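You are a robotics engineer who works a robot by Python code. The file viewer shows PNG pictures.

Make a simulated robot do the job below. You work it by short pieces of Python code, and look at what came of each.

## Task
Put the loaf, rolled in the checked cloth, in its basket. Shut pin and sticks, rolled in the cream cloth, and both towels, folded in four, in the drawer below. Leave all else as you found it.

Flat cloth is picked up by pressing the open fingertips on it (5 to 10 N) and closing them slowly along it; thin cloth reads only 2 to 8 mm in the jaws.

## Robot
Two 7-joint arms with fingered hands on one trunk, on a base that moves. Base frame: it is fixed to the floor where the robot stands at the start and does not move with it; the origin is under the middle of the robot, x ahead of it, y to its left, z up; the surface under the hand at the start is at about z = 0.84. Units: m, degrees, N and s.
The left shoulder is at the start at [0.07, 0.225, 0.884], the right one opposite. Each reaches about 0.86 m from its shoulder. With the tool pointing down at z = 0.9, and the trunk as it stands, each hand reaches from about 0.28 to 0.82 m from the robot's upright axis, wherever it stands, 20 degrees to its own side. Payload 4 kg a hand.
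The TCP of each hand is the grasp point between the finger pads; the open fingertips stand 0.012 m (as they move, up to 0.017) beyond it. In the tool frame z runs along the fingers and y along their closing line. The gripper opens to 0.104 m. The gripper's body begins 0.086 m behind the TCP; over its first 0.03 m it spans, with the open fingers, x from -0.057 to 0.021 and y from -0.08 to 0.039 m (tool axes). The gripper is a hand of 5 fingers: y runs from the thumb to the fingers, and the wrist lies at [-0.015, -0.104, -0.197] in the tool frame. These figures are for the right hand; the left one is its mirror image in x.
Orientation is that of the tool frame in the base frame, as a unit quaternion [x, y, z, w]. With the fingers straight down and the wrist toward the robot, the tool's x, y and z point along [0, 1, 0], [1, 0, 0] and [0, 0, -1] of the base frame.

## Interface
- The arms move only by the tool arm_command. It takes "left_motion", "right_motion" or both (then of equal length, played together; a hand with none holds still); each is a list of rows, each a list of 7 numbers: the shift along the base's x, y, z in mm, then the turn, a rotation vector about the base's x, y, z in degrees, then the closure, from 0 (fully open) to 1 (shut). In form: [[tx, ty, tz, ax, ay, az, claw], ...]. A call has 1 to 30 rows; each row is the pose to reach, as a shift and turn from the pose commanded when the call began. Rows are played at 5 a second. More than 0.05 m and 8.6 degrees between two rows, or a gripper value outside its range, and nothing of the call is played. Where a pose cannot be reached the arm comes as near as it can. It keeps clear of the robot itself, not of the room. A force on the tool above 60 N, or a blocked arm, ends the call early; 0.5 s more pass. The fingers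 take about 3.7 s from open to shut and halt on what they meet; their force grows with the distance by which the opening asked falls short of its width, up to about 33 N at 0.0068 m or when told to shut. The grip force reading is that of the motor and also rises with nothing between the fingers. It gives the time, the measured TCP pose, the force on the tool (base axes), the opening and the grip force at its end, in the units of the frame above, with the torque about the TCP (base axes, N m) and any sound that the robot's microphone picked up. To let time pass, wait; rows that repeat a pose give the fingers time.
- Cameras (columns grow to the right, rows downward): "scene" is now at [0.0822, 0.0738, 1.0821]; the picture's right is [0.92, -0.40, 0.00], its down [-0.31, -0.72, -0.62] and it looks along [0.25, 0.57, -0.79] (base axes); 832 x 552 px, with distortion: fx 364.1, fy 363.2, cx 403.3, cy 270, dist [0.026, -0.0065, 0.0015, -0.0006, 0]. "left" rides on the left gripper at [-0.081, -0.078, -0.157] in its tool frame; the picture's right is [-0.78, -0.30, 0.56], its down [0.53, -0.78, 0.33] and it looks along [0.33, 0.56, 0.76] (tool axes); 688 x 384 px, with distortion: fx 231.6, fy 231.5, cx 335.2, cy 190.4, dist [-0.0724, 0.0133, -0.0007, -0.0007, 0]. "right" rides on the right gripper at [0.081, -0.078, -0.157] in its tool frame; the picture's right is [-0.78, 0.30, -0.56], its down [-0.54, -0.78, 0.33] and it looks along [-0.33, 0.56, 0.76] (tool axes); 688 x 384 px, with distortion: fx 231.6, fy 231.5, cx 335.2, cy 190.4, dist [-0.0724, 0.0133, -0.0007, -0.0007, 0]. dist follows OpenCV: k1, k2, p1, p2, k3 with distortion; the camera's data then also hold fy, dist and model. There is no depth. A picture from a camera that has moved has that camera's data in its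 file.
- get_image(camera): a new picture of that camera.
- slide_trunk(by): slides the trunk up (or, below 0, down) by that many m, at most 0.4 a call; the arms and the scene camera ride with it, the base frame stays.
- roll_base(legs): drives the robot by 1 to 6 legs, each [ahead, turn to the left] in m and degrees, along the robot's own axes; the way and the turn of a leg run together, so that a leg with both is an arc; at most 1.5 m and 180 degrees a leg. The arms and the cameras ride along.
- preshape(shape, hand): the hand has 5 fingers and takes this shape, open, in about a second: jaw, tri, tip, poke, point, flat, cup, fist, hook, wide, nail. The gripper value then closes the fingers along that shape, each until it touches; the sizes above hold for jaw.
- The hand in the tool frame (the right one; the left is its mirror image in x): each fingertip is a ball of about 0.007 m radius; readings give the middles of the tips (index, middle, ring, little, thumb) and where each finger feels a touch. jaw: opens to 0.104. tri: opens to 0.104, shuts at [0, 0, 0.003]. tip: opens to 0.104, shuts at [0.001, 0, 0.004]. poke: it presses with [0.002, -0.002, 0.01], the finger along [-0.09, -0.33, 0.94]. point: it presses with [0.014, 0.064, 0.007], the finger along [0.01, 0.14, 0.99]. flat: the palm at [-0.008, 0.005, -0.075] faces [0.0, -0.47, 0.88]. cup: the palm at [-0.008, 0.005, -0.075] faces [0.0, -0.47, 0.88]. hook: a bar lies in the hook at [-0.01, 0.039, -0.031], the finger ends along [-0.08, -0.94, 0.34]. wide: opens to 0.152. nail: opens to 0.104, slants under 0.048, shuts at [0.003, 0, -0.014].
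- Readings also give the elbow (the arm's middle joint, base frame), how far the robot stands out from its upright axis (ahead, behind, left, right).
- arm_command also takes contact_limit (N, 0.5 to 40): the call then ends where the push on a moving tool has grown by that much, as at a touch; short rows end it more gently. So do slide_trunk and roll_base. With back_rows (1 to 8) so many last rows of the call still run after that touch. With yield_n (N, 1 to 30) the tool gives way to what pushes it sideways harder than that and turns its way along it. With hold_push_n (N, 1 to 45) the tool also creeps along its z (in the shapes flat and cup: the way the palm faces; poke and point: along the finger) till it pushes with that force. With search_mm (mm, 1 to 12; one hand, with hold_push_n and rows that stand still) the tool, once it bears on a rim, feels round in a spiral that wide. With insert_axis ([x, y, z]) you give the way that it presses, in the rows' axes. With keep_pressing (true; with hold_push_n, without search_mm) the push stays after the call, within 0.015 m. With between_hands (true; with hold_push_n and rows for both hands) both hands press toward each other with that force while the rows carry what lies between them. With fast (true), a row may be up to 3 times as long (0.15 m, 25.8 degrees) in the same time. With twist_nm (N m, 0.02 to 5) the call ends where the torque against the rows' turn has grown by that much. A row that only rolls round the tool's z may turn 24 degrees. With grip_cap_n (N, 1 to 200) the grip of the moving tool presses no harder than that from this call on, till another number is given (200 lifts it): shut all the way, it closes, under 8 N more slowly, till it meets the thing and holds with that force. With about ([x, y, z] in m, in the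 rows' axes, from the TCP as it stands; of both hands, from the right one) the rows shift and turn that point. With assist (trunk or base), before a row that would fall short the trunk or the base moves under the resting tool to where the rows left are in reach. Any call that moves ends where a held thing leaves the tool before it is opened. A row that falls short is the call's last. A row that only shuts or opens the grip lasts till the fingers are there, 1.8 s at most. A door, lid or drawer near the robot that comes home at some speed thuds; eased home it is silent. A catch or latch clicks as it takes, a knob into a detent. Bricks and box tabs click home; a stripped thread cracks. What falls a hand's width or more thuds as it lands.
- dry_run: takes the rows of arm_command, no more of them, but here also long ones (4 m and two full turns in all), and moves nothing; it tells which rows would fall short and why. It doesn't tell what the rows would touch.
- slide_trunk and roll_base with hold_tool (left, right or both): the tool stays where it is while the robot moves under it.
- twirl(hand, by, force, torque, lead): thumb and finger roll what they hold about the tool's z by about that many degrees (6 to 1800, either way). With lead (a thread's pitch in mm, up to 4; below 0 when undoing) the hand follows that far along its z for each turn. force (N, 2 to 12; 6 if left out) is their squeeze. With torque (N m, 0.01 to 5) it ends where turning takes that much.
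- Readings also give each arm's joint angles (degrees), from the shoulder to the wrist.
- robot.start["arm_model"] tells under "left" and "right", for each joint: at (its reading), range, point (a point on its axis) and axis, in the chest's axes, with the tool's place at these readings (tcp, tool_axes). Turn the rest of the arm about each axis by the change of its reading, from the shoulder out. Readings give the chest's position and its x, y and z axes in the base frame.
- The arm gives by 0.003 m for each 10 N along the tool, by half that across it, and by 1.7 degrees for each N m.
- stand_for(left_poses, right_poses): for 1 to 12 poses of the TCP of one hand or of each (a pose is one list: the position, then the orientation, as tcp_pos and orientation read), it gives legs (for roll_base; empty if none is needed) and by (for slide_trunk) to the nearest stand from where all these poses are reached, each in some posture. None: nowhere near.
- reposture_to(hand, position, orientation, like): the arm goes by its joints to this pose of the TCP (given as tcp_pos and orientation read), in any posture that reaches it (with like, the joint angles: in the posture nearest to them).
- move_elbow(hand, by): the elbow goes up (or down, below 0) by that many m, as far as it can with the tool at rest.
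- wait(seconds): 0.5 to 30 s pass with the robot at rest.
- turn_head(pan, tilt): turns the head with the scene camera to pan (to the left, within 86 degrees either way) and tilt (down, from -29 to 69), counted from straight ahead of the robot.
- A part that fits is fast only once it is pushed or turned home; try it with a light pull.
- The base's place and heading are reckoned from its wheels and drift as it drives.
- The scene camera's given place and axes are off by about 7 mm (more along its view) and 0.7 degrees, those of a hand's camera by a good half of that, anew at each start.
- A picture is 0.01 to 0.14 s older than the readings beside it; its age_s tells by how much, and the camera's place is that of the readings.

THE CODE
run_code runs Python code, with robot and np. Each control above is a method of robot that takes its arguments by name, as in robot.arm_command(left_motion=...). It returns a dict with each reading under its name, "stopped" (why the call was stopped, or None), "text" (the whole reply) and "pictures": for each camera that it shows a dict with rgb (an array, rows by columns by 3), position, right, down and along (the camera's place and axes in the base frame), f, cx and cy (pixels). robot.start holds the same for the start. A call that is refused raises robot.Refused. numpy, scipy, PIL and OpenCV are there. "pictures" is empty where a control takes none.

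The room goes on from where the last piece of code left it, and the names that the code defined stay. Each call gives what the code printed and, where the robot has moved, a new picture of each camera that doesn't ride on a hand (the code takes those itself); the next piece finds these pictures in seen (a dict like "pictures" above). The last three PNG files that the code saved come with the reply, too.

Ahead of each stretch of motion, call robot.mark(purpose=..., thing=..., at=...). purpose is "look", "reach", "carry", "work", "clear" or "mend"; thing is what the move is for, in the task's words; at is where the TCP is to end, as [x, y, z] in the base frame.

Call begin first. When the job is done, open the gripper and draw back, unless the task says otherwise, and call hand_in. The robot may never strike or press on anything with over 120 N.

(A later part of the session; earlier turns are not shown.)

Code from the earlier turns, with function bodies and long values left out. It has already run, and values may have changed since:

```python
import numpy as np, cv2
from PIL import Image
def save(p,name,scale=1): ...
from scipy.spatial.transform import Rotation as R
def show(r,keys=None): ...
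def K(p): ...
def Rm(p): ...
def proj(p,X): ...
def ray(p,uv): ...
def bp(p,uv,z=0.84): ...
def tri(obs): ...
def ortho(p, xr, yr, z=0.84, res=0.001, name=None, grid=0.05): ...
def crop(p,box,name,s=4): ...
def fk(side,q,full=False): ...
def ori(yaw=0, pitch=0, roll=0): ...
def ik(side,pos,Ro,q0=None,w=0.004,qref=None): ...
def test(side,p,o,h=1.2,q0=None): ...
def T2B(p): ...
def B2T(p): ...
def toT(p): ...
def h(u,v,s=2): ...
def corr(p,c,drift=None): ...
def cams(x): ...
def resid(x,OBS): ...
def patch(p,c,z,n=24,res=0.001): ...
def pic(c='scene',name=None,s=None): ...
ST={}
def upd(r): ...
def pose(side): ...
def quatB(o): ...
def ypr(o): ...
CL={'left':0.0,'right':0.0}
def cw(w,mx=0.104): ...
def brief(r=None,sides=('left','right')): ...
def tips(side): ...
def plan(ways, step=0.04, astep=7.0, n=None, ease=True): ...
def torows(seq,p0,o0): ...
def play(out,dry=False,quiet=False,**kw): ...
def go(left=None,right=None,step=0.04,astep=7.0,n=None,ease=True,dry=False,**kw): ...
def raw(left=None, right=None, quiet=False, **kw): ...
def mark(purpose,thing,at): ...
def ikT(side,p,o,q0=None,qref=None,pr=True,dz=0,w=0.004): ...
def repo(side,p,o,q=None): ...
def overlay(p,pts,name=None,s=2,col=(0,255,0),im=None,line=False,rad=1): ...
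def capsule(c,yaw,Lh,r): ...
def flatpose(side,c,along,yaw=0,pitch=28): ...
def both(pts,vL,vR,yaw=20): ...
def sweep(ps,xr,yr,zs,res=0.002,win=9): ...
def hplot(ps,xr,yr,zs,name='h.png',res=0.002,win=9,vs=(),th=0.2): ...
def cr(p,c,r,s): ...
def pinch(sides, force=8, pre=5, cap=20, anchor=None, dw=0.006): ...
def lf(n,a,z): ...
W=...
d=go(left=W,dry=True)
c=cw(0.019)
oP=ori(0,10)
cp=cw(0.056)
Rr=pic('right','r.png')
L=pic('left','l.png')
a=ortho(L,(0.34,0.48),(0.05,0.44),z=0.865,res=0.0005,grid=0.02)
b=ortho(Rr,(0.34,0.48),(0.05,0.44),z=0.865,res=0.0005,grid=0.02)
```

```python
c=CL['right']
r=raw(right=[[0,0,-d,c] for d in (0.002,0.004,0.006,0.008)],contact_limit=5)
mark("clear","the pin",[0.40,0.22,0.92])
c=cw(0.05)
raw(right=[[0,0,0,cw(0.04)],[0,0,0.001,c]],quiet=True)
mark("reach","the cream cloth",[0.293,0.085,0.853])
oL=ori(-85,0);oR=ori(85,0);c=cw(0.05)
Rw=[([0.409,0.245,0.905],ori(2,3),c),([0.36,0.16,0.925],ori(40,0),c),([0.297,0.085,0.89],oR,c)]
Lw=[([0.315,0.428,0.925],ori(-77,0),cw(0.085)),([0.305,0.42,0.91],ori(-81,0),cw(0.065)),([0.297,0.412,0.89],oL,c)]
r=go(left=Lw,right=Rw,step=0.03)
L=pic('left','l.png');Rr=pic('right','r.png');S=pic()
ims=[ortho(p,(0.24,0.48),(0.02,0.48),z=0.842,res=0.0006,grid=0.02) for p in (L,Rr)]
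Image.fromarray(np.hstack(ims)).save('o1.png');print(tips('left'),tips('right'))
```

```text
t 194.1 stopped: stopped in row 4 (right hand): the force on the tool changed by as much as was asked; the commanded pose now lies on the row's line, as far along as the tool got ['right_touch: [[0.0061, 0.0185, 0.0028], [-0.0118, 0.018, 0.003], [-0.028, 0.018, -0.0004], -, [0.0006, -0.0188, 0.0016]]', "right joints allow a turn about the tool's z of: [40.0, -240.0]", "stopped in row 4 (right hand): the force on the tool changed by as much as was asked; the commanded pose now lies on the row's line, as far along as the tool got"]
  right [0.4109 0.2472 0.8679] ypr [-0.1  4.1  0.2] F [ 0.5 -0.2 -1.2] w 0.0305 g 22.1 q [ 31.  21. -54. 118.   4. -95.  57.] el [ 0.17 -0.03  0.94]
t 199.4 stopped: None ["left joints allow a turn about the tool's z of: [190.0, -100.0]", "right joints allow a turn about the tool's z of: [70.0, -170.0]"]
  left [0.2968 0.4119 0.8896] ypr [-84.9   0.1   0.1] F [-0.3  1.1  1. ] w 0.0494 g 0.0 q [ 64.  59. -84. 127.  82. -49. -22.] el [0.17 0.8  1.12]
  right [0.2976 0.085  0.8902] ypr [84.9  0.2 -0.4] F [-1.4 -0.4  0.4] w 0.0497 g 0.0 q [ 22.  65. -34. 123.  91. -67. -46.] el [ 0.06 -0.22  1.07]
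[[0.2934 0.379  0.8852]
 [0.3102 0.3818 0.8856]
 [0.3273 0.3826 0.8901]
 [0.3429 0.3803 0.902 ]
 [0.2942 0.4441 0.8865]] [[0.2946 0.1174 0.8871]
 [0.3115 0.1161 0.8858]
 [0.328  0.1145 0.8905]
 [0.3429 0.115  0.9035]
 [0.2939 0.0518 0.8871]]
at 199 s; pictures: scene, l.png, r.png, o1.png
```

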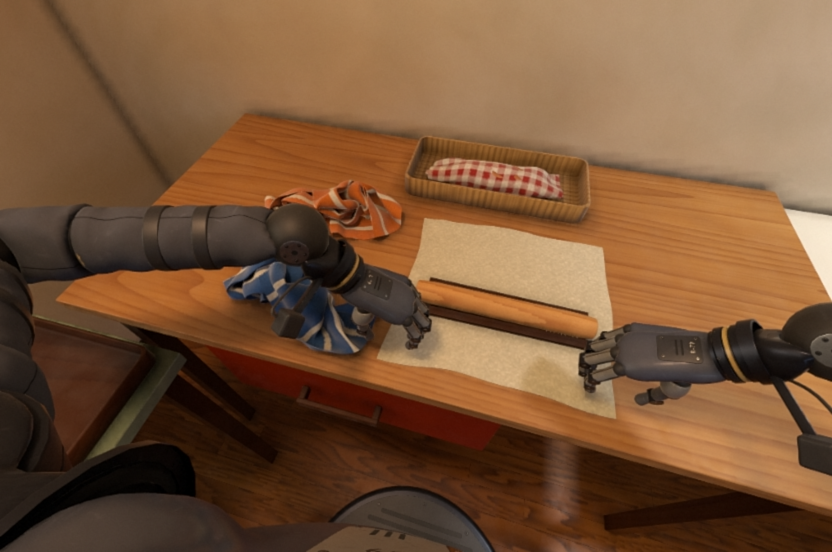

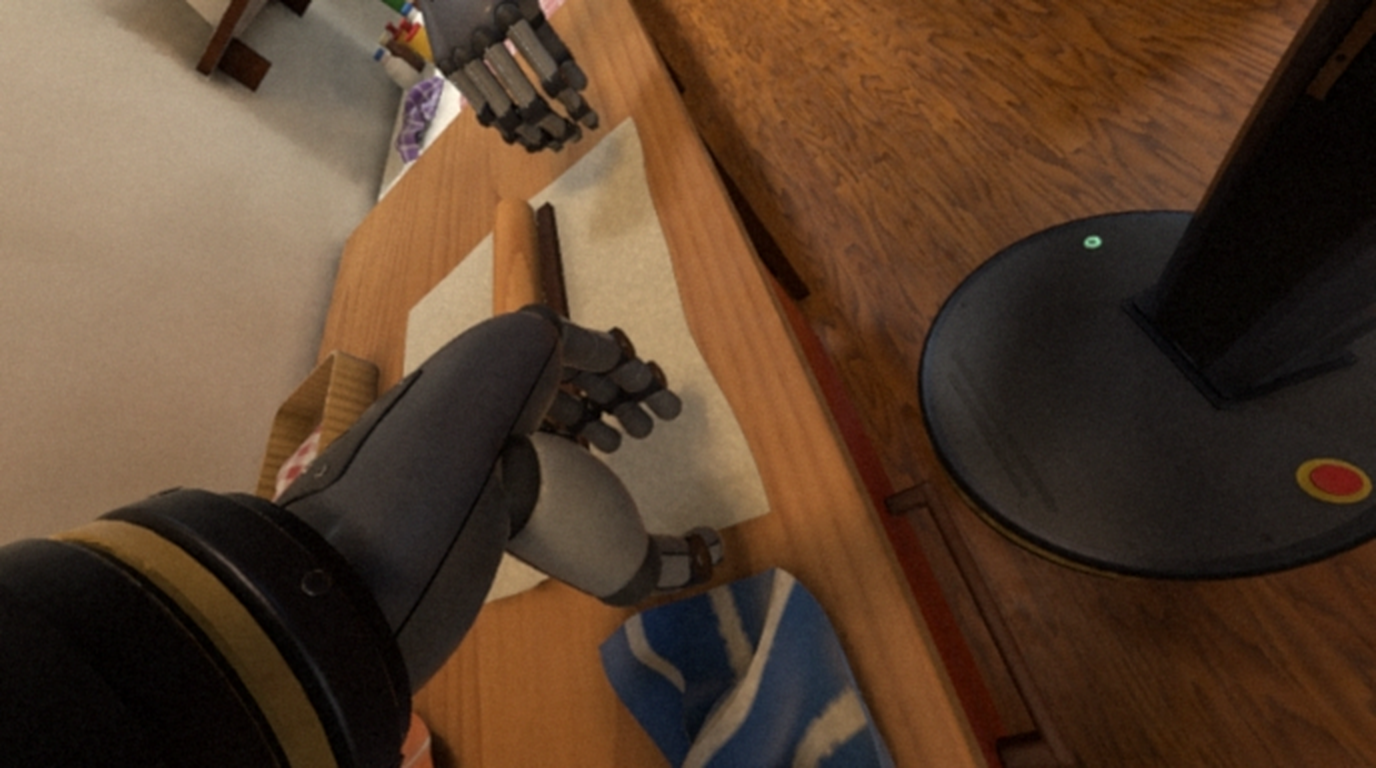

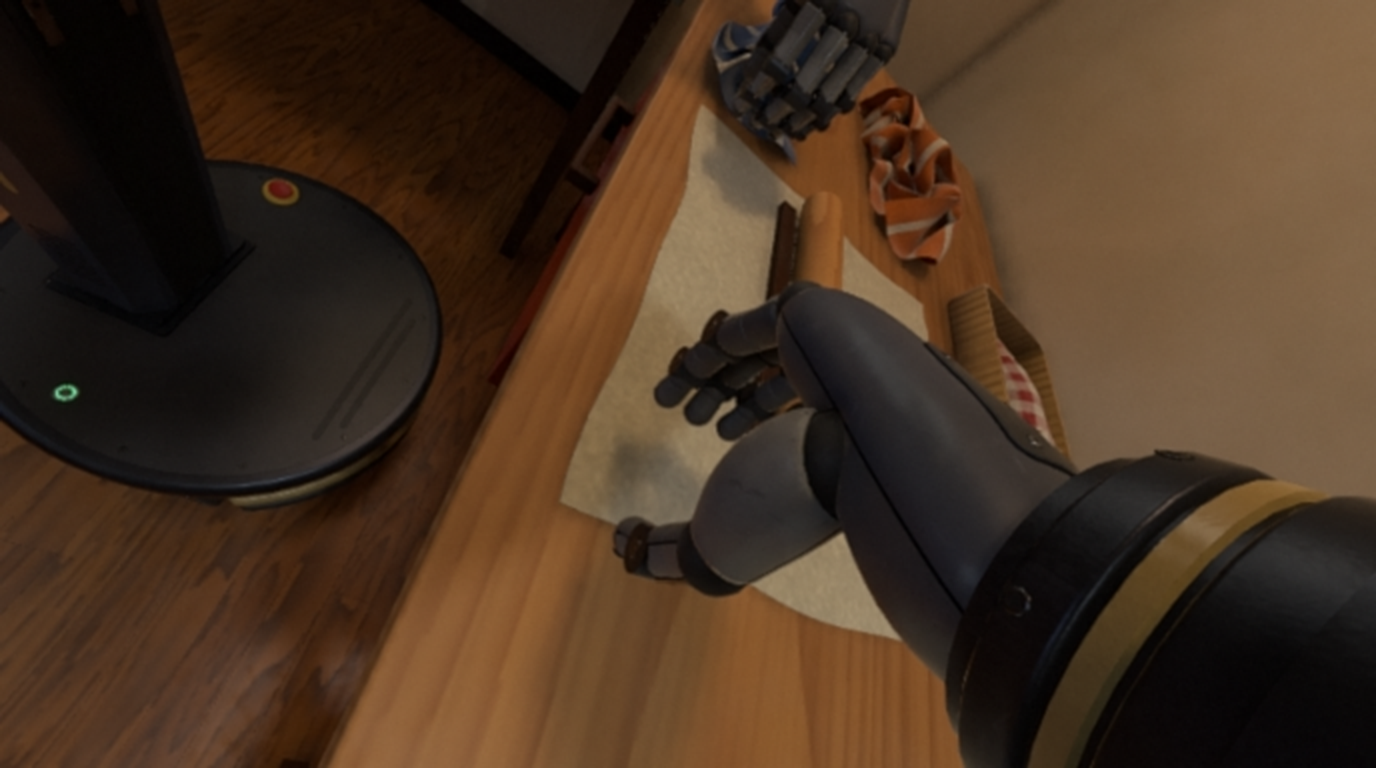

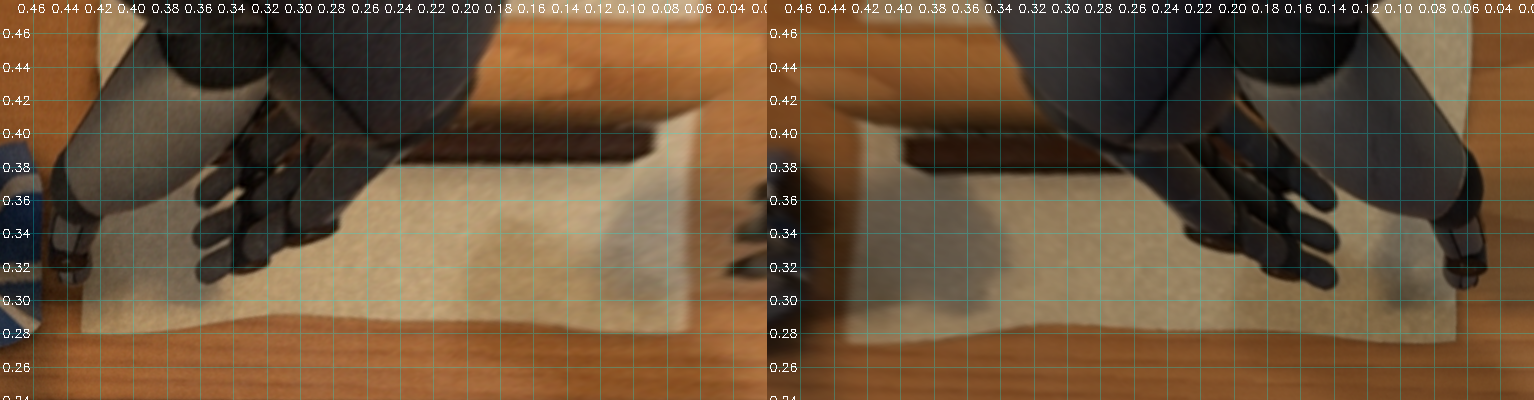

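```python
def pinch(sides,force=6.5,pre=4,cap=20,anchor=None,dw=0.0045):
    a={};w0={s:0.104*(1-CL[s]) for s in sides};n=min(int(np.ceil((max(w0.values())-0.016)/dw)),(27-pre)//2)
    for s in sides:
        k=(anchor or {}).get(s,0);y=pose(s)[1][:,1].copy();y[2]=0;y/=np.linalg.norm(y)
        rows=[[0,0,0,CL[s]]]*pre;wp=w0[s]
        for w in np.linspace(w0[s],0.016,n+1)[1:]:
            if k: rows.append(list(-k*y*(w0[s]-(w+wp)/2)/2)+[cw(w)])
            rows.append(list(-k*y*(w0[s]-w)/2)+[cw(w)]);wp=w
        rows+=[list(-k*y*(w0[s]-0.009)/2)+[1.0]]*3
        a[s]=rows
    return raw(**a,hold_push_n=force,grip_cap_n=cap)
oL=ori(-85,0.7);oR=ori(85,0.7)
go(left=[([0.294,0.400,0.87],oL),([0.294,0.400,0.854],oL)],right=[([0.294,0.098,0.87],oR),([0.294,0.098,0.854],oR)],step=0.015,quiet=True)
mark("work","the cream cloth",[0.296,0.38,0.852])
r=pinch(['left','right'],anchor={'left':-1,'right':-1})
print(ST['left_fingertips'],ST['right_fingertips'])
L=pic('left','l.png');Rr=pic('right','r.png');S=pic()
```

```text
t 205.9 stopped: None ['left_mean force: [-0.9, 3.44, 6.07]', 'right_mean force: [-0.86, -2.17, 7.88]', 'right_touch: [-, -, -, -, [0.0039, -0.0156, 0.0133]]', "left joints allow a turn about the tool's z of: [190.0, -100.0]", "right joints allow a turn about the tool's z of: [150.0, -180.0]"]
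  left [0.2961 0.38   0.8518] ypr [-84.7   0.7   0.3] F [0.1 2.8 5.9] w 0.0077 g 20.1 q [ 59.  52. -86. 123.  73. -47. -17.] el [0.19 0.77 1.09]
  right [0.2948 0.1185 0.8533] ypr [85.3  0.6  0.1] F [-1.4 -0.   8.7] w 0.0 g 7.5 q [ 21.  59. -39. 121.  83. -65. -44.] el [ 0.07 -0.2   1.04]
[[-0.0064, 0.01, 0.0027], [0.0107, 0.0106, 0.0037], [0.0271, 0.0068, 0.001], [0.0419, 0.0078, -0.0117], [-0.0024, -0.0042, 0.0011]] [[0.0066, 0.0049, 0.0045], [-0.0109, 0.0014, 0.0047], [-0.0271, -0.0004, 0.0008], [-0.0431, 0.0027, -0.0131], [0.0002, -0.01, 0.0051]]
at 206 s; pictures: scene, l.png, r.png
```

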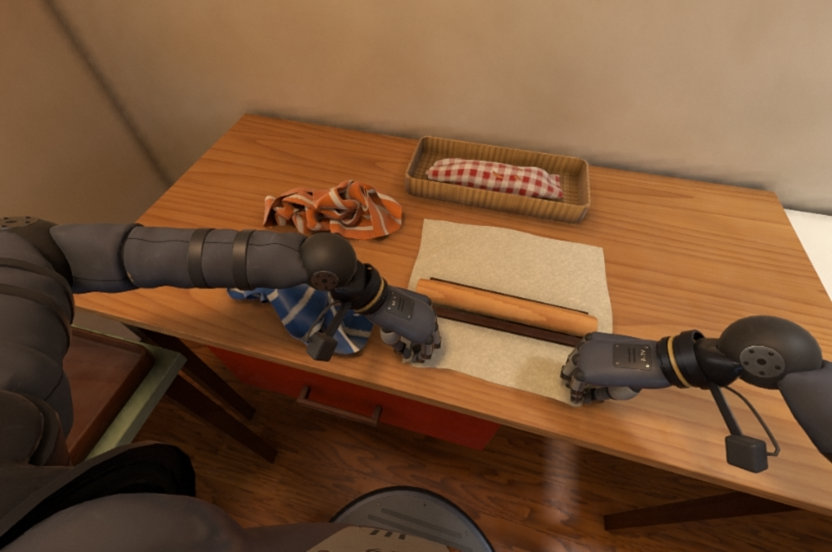

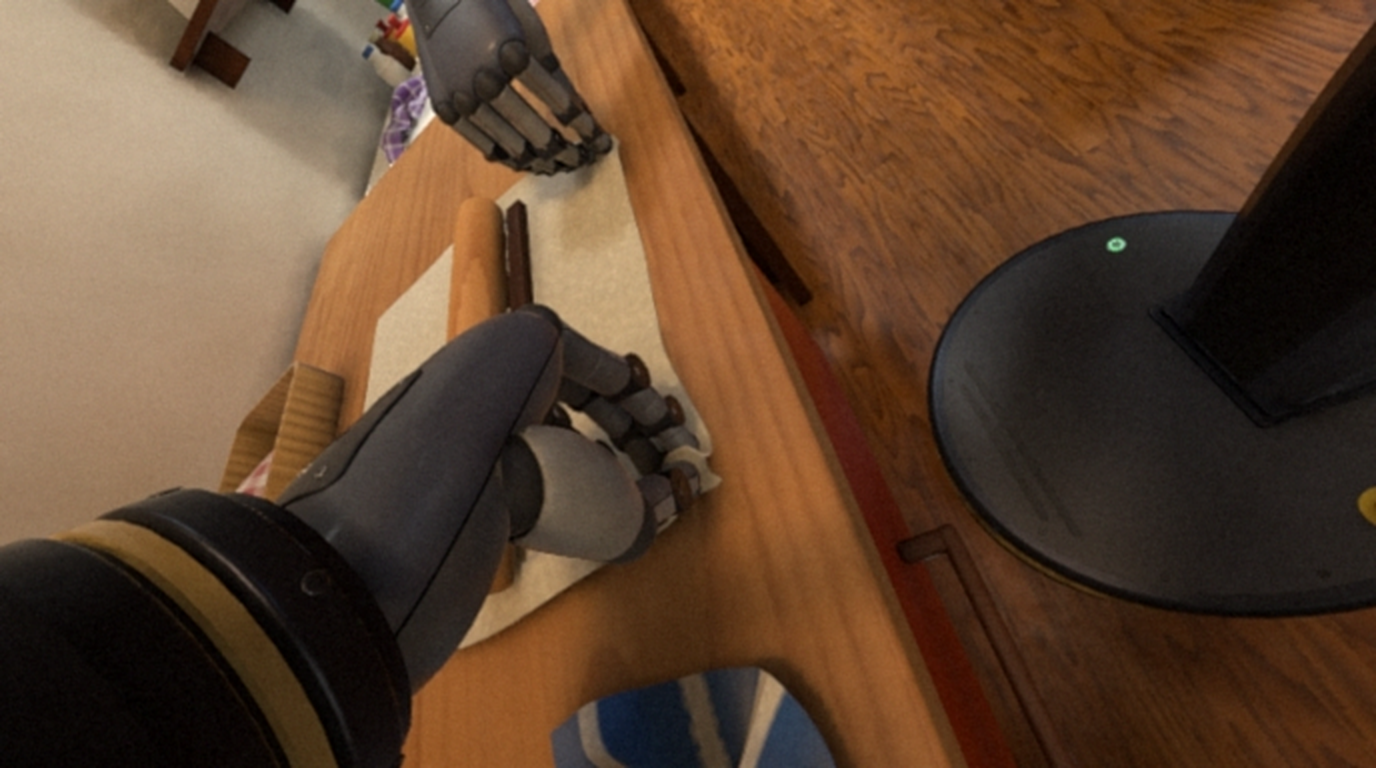

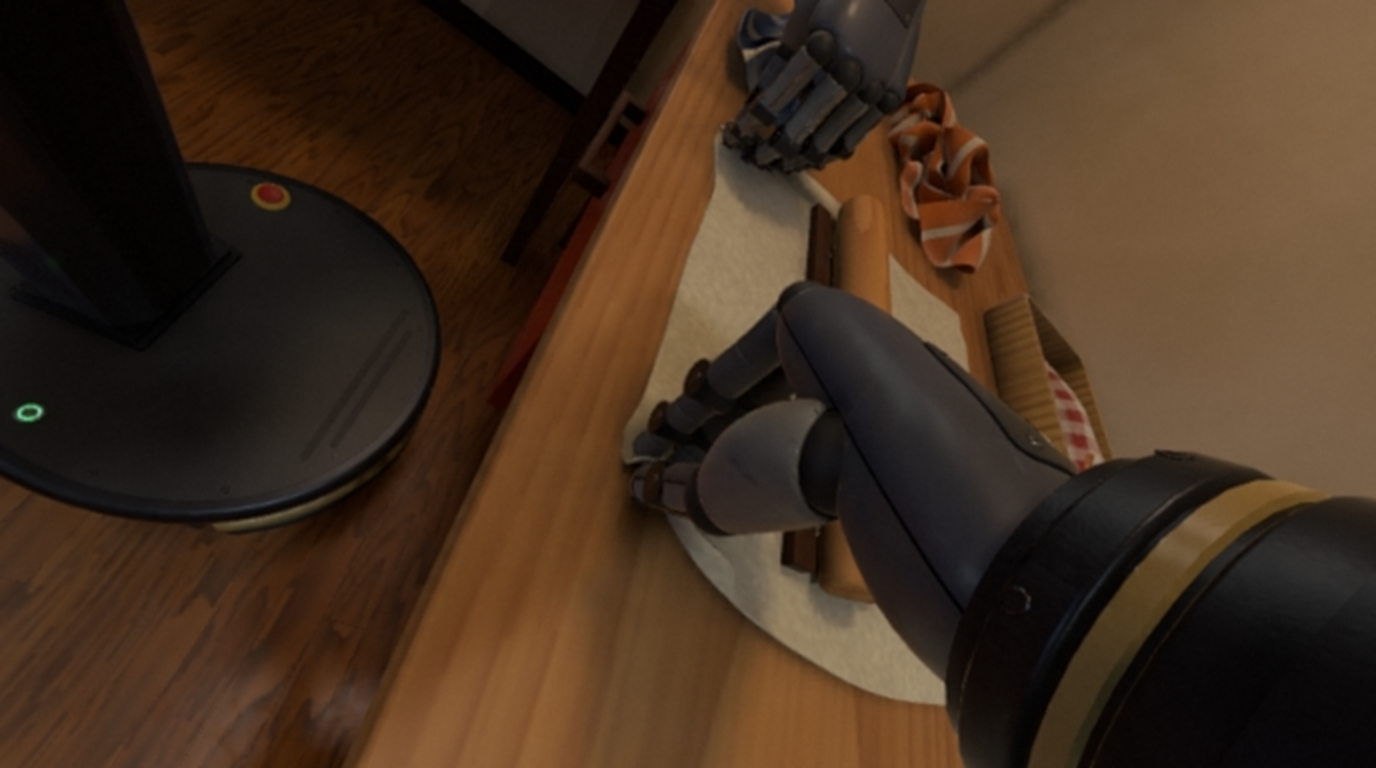

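```python
r=go(left=[([0.297,0.381,0.872],oL),([0.312,0.384,0.905],oL)],right=[([0.296,0.118,0.872],oR),([0.312,0.112,0.905],oR)],step=0.014)
L=pic('left','l.png');Rr=pic('right','r.png');S=pic()
```

```text
t 207.7 stopped: None ["left joints allow a turn about the tool's z of: [180.0, -100.0]", "right joints allow a turn about the tool's z of: [110.0, -170.0]"]
  left [0.3119 0.383  0.9022] ypr [-85.5   0.6  -0.3] F [-0.3  0.7 -1. ] w 0.0062 g 20.0 q [ 65.  53. -82. 124.  82. -52. -19.] el [0.2  0.78 1.11]
  right [0.3127 0.1111 0.9024] ypr [84.8  0.6  0.1] F [-1.7  0.4 -0.3] w 0.0 g 19.9 q [ 28.  59. -36. 122.  89. -71. -41.] el [ 0.09 -0.2   1.05]
at 208 s; pictures: scene, l.png, r.png
```

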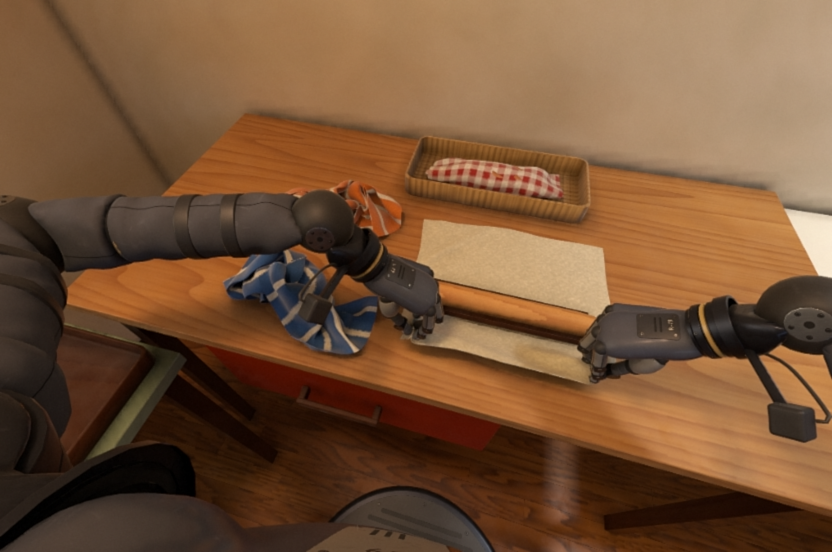

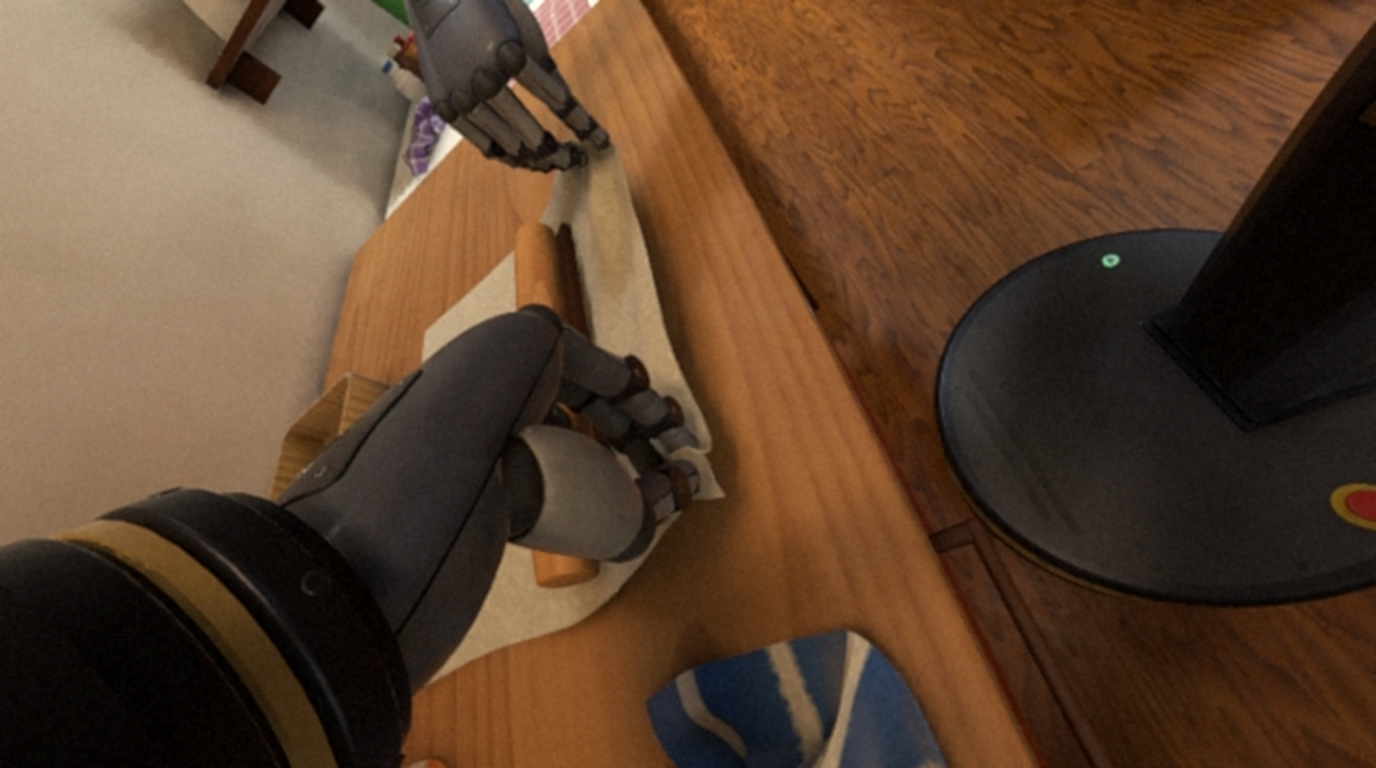

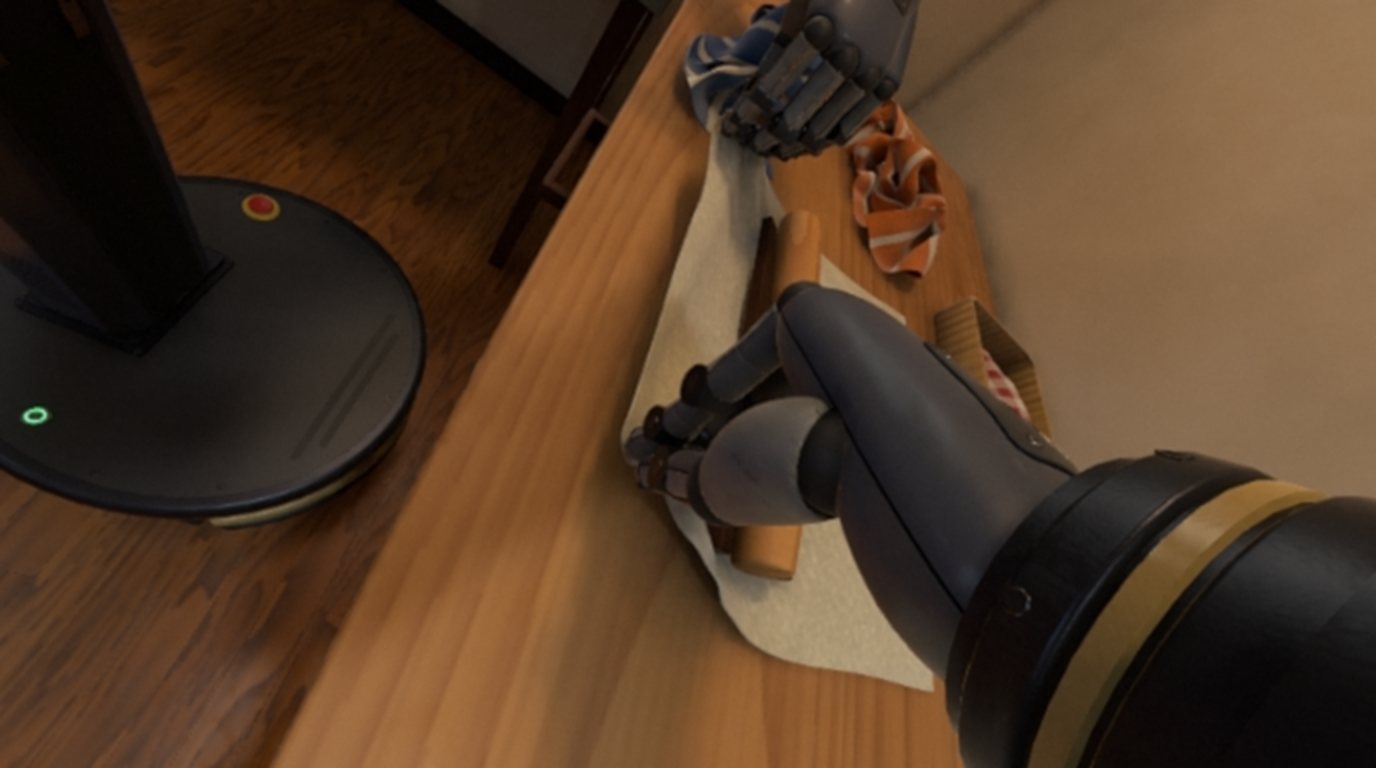

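```python
def rv(a,o): return R.from_euler('y',a,degrees=True).as_matrix()@o
mark("work","the cream cloth",[0.446,0.385,0.888])
pts=[(0.345,0.921,6),(0.383,0.929,13),(0.418,0.917,20),(0.443,0.895,26)]
Lw=[([a,0.385,z],rv(t,ori(-80,0))) for a,z,t in pts];Rw=[([a,0.109,z],rv(t,ori(80,0))) for a,z,t in pts]
d=go(left=Lw,right=Rw,dry=True)
if 'every row is in reach' in d['text']:
    r=go(left=Lw,right=Rw,step=0.014)
    L=pic('left','l.png');Rr=pic('right','r.png');S=pic();crop(S,(370,190,670,390),'c.png',4)
```

```text
6 rows; every row is in reach
left fingertips at the last pose, as now bent (base frame): [[0.349, 0.457, 0.893], [0.364, 0.464, 0.887], [0.378, 0.473, 0.881], [0.395, 0.479, 0.887], [0.349, 0.472, 0.895]]
right fingertips at the last pose, as now bent (base frame): [[0.401, 0.202, 0.895], [0.421, 0.202, 0.884], [0.435, 0.199, 0.882], [0.455, 0.202, 0.887], [0.409, 0.194, 0.892]]
t 211.2 stopped: None ["left joints allow a turn about the tool's z of: [50.0, -190.0]", "right joints allow a turn about the tool's z of: [210.0, -40.0]"]
  left [0.4424 0.3854 0.8953] ypr [-78.9  -4.9 -25.4] F [-1.7  2.3  1.2] w 0.0062 g 20.1 q [ 69.  31. -78.  72. 112. -76. -37.] el [0.28 0.68 1.1 ]
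  right [0.4426 0.1098 0.8952] ypr [78.9 -4.7 25.4] F [-0.8  0.4 -0.9] w 0.0 g 20.4 q [ 54.  33. -46.  69.  94. -97. -45.] el [ 0.23 -0.09  1.04]
at 213 s; pictures: scene, l.png, r.png, c.png
```

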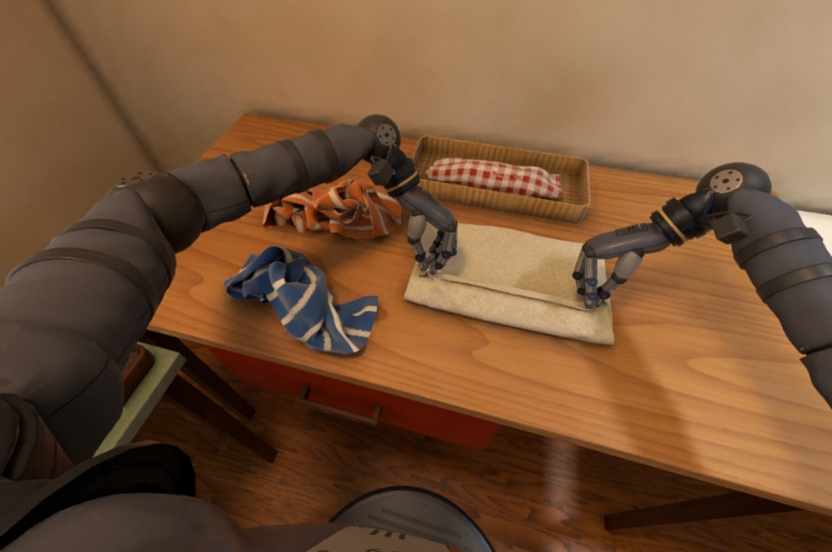

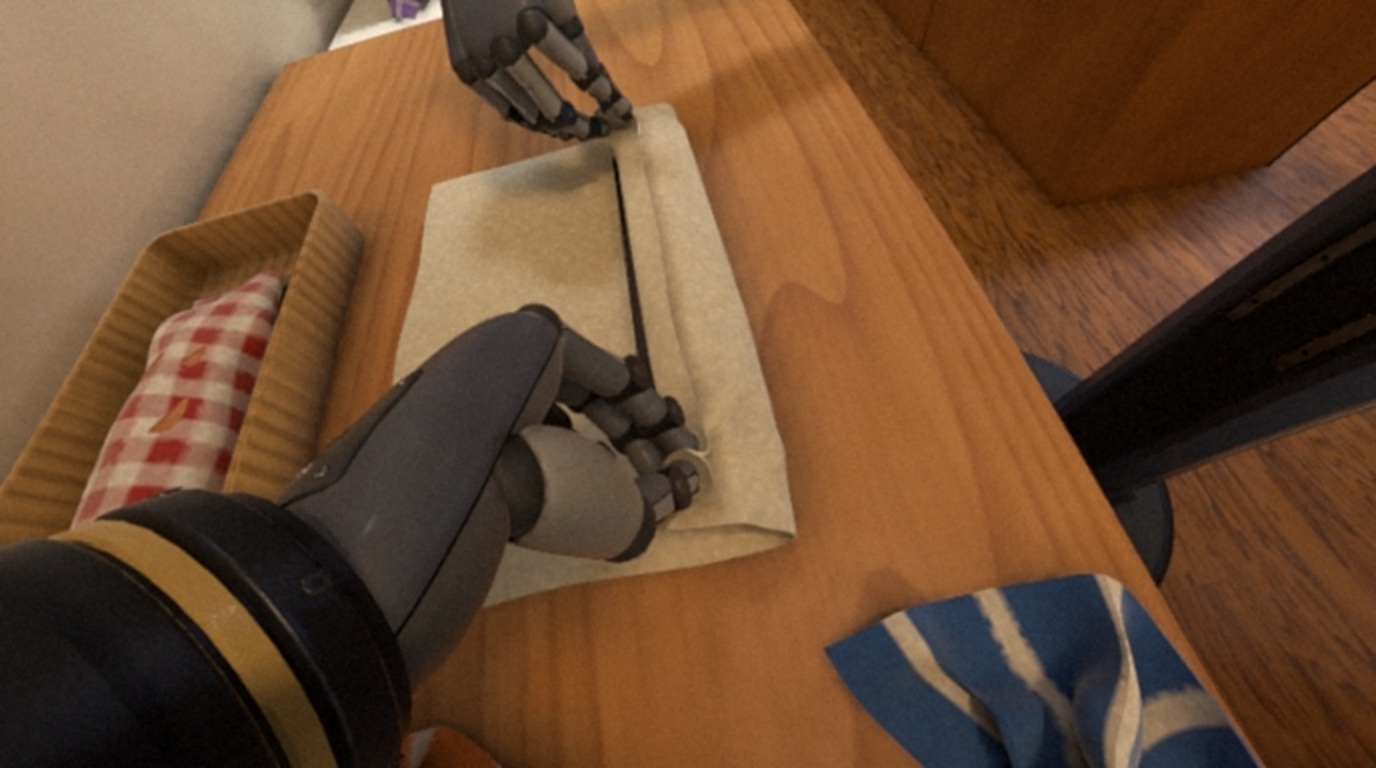

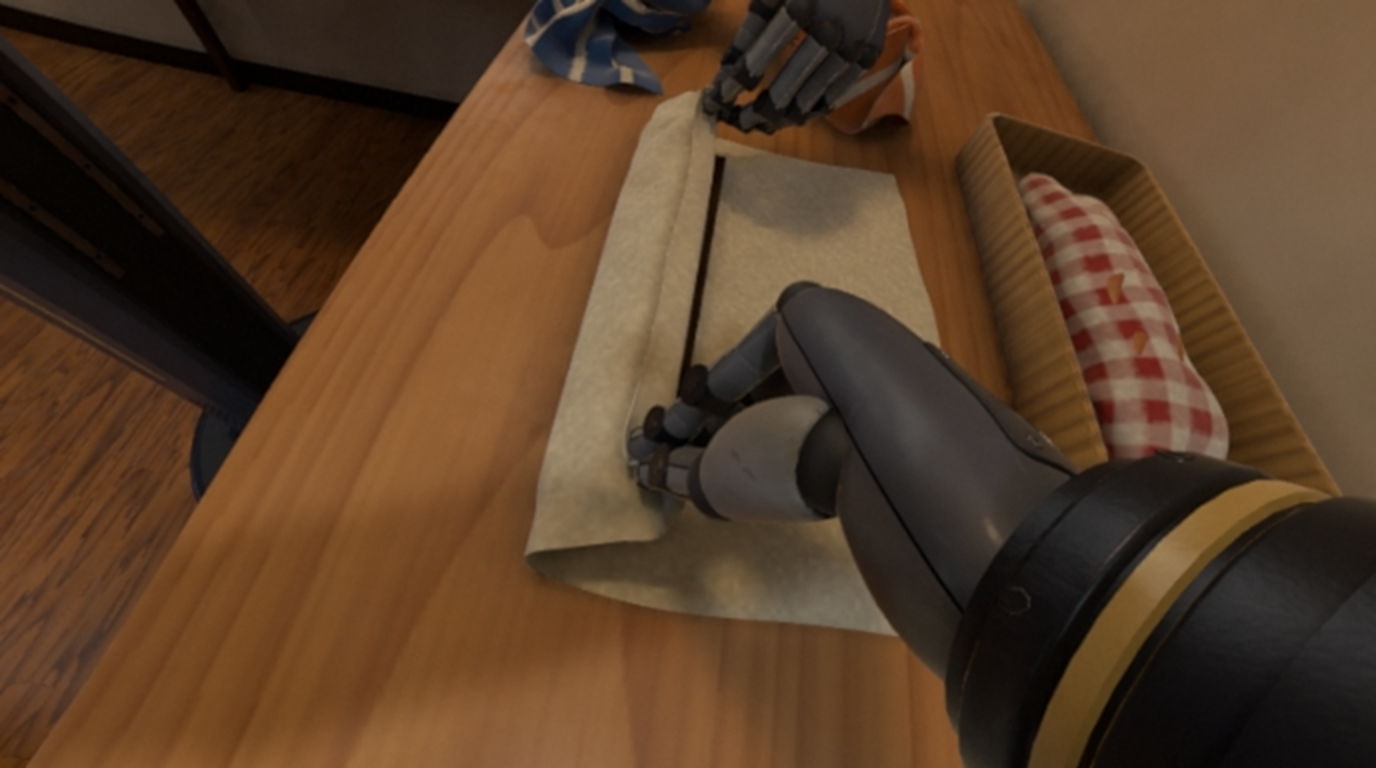

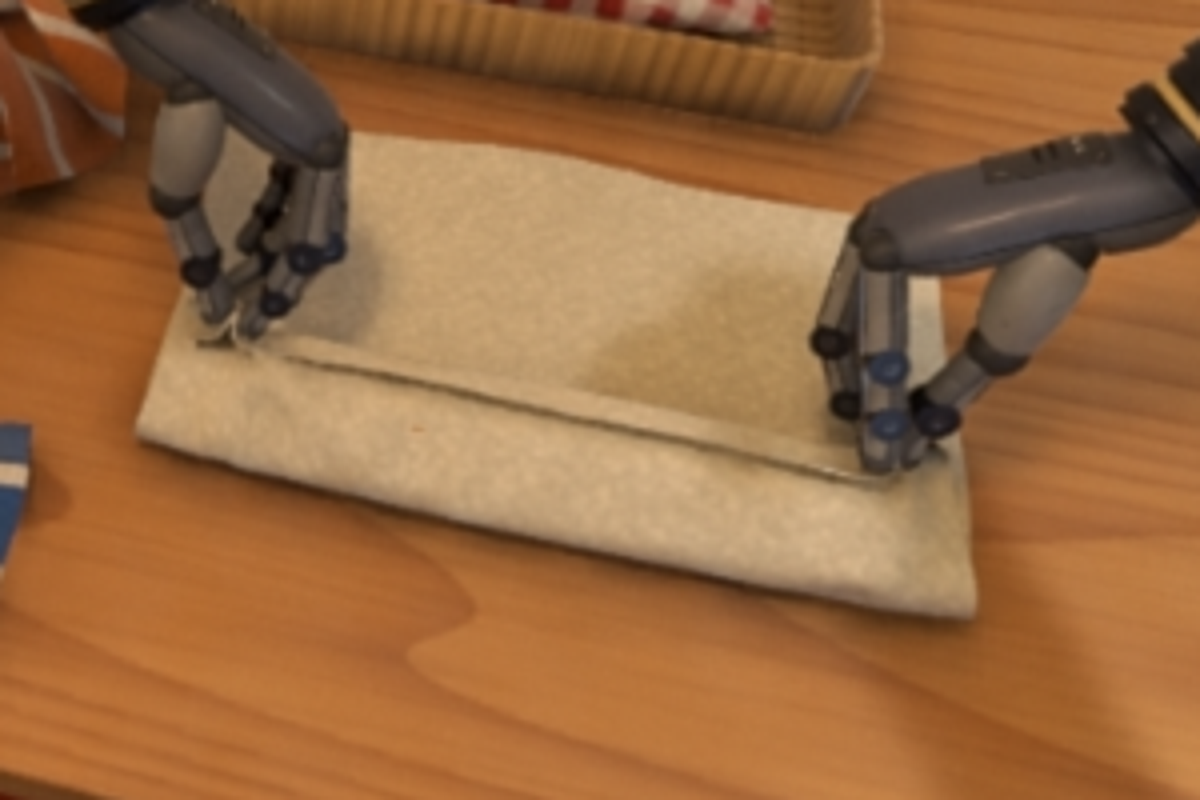

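```python
oL=rv(28,ori(-80,0));oR=rv(28,ori(80,0))
go(left=[([0.452,0.385,0.882],oL)],right=[([0.452,0.109,0.882],oR)],step=0.01,quiet=True)
mark("clear","the cream cloth",[0.50,0.39,0.91])
c=cw(0.025)
raw(left=[[0,0.002,0,cw(0.016)],[0.002,0.005,0,c]],right=[[0,-0.002,0,cw(0.016)],[0.002,-0.005,0,c]],quiet=True)
mark("reach","the cream cloth",[0.596,0.397,0.853])
c=cw(0.052)
oL=ori(-68,1);oR=ori(68,1)
Lw=[([0.485,0.392,0.895],rv(20,ori(-76,0)),cw(0.035)),([0.55,0.395,0.90],rv(4,oL),cw(0.045)),([0.592,0.397,0.885],oL,c)]
Rw=[([0.485,0.102,0.895],rv(20,ori(76,0)),cw(0.035)),([0.55,0.098,0.90],rv(4,oR),cw(0.045)),([0.598,0.094,0.885],oR,c)]
d=go(left=Lw,right=Rw,dry=True)
r=go(left=Lw,right=Rw,step=0.025)
L=pic('left','l.png');Rr=pic('right','r.png');S=pic()
ims=[ortho(p,(0.34,0.66),(0.02,0.48),z=0.842,res=0.0006,grid=0.02) for p in (L,Rr)]
Image.fromarray(np.hstack(ims)).save('o1.png');print(tips('left'),tips('right'))
```

```text
7 rows; every row is in reach
left fingertips at the last pose, as now bent (base frame): [[0.504, 0.489, 0.882], [0.517, 0.5, 0.882], [0.531, 0.51, 0.886], [0.544, 0.517, 0.898], [0.485, 0.528, 0.882]]
right fingertips at the last pose, as now bent (base frame): [[0.563, 0.238, 0.883], [0.58, 0.235, 0.883], [0.596, 0.231, 0.885], [0.61, 0.229, 0.897], [0.562, 0.195, 0.883]]
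t 218.6 stopped: None ["left joints allow a turn about the tool's z of: [30.0, -160.0]", "right joints allow a turn about the tool's z of: [170.0, -20.0]"]
  left [0.5916 0.3968 0.8851] ypr [-67.9   1.    0.1] F [-2.6  2.4  1.1] w 0.0502 g 0.0 q [ 71.  26. -76.  59.  98. -56. -45.] el [0.29 0.65 1.11]
  right [0.598  0.0937 0.8848] ypr [67.9  1.   0.3] F [-0.2 -0.4  0.6] w 0.0514 g 0.1 q [ 60.  26. -43.  51.  81. -75. -60.] el [ 0.26 -0.06  1.06]
[[0.5985 0.364  0.8815]
 [0.6137 0.37   0.8819]
 [0.6292 0.377  0.8858]
 [0.6444 0.3808 0.8972]
 [0.5802 0.4276 0.8811]] [[0.6043 0.1256 0.8816]
 [0.6199 0.1208 0.8809]
 [0.6362 0.1132 0.8842]
 [0.6508 0.1108 0.8966]
 [0.5846 0.0621 0.8809]]
at 219 s; pictures: scene, l.png, r.png, o1.png
```

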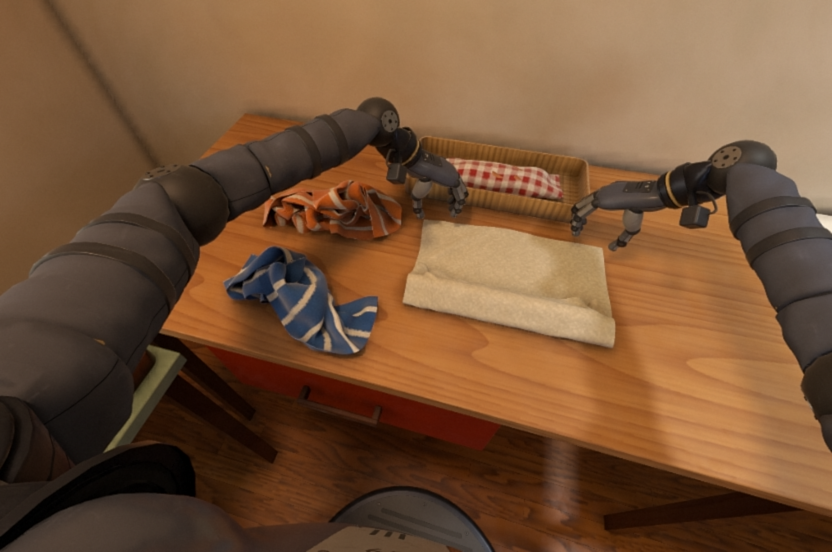

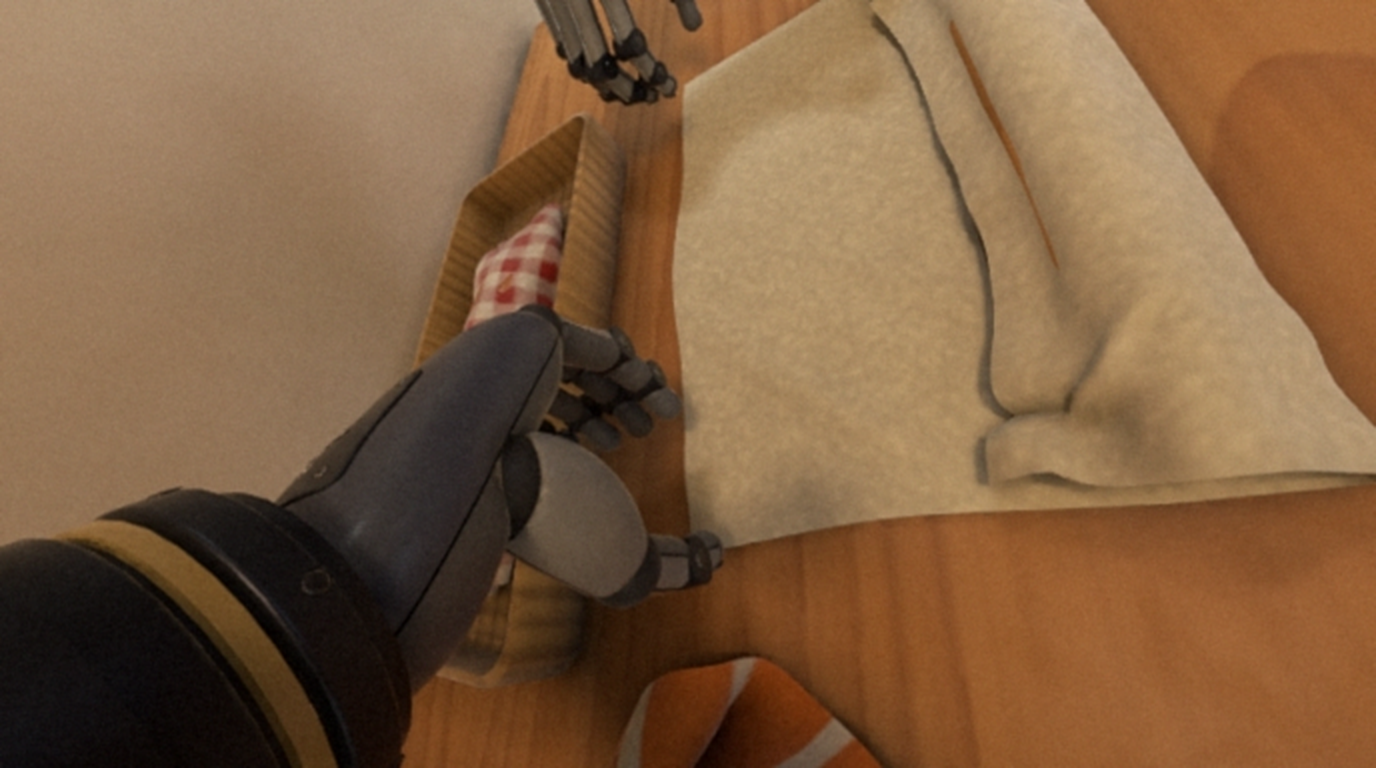

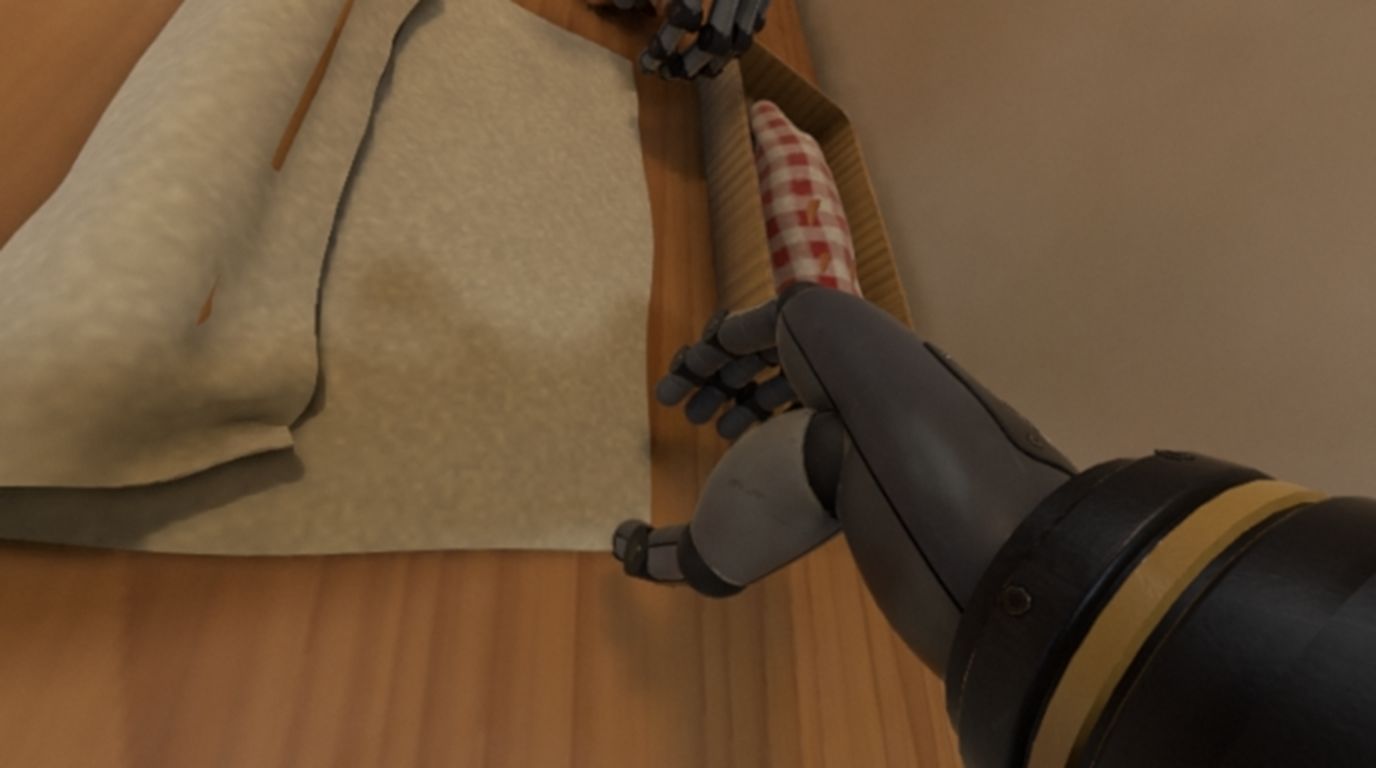

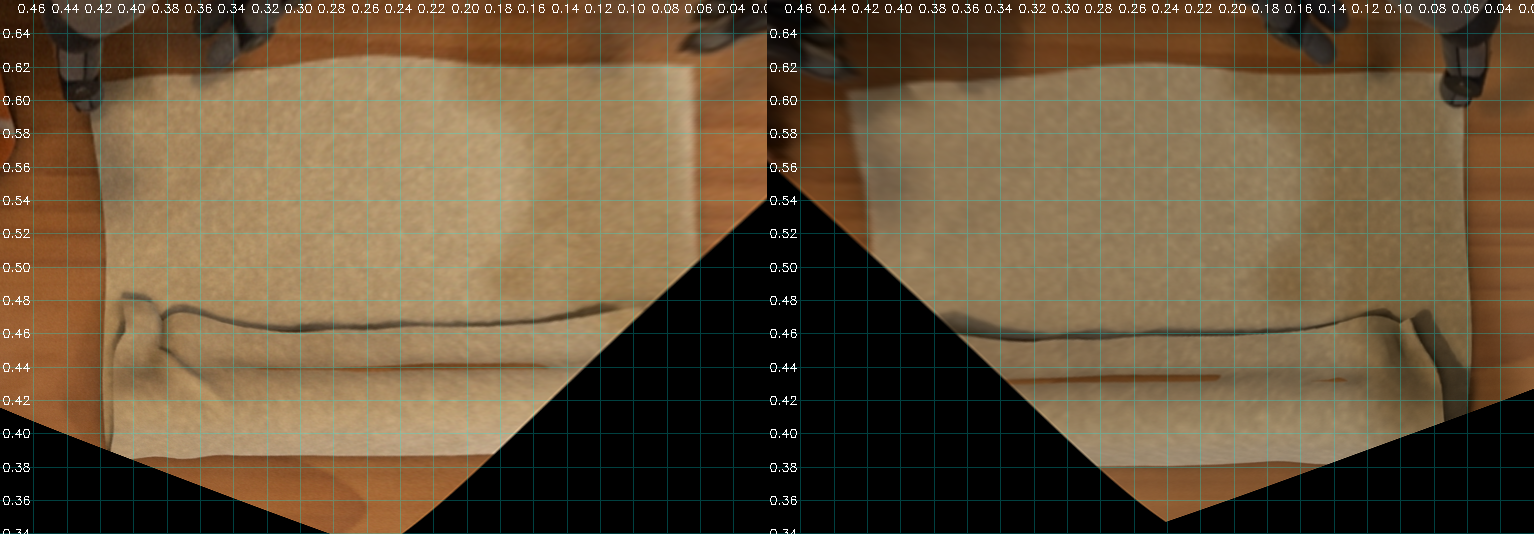

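```python
oL=ori(-70,0.7);oR=ori(70,0.5)
go(left=[([0.588,0.392,0.868],oL),([0.588,0.392,0.854],oL)],right=[([0.596,0.098,0.868],oR),([0.596,0.098,0.854],oR)],step=0.015,quiet=True)
mark("work","the cream cloth",[0.596,0.372,0.852])
r=pinch(['left','right'],anchor={'left':-1,'right':-1})
print(ST['left_fingertips'],ST['right_fingertips'])
L=pic('left','l.png');Rr=pic('right','r.png');S=pic()
```

```text
t 225.0 stopped: None ['left_mean force: [-1.76, 3.45, 6.54]', 'right_mean force: [0.1, -2.65, 5.59]', "left joints allow a turn about the tool's z of: [20.0, -150.0]", "right joints allow a turn about the tool's z of: [160.0, -10.0]"]
  left [0.5957 0.3715 0.8513] ypr [-70.    1.3  -0.1] F [0.4 3.1 7.1] w 0.0065 g 20.0 q [ 69.  20. -76.  50. 100. -55. -51.] el [0.3  0.62 1.09]
  right [0.6036 0.119  0.8507] ypr [70.1  0.8 -0.2] F [ 0.4 -2.3  5.7] w 0.0084 g 19.9 q [ 60.  20. -44.  43.  80. -72. -65.] el [ 0.27 -0.03  1.06]
[[-0.0069, 0.0088, 0.0023], [0.0106, 0.0076, 0.0021], [0.0278, 0.0056, 0.0004], [0.0429, 0.008, -0.0118], [-0.001, -0.0041, 0.0008]] [[0.0058, 0.0077, 0.0016], [-0.0097, 0.0087, 0.0021], [-0.0283, 0.0071, -0.0005], [-0.0424, 0.009, -0.0124], [0.0013, -0.0034, -0.0003]]
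at 225 s; pictures: scene, l.png, r.png
```

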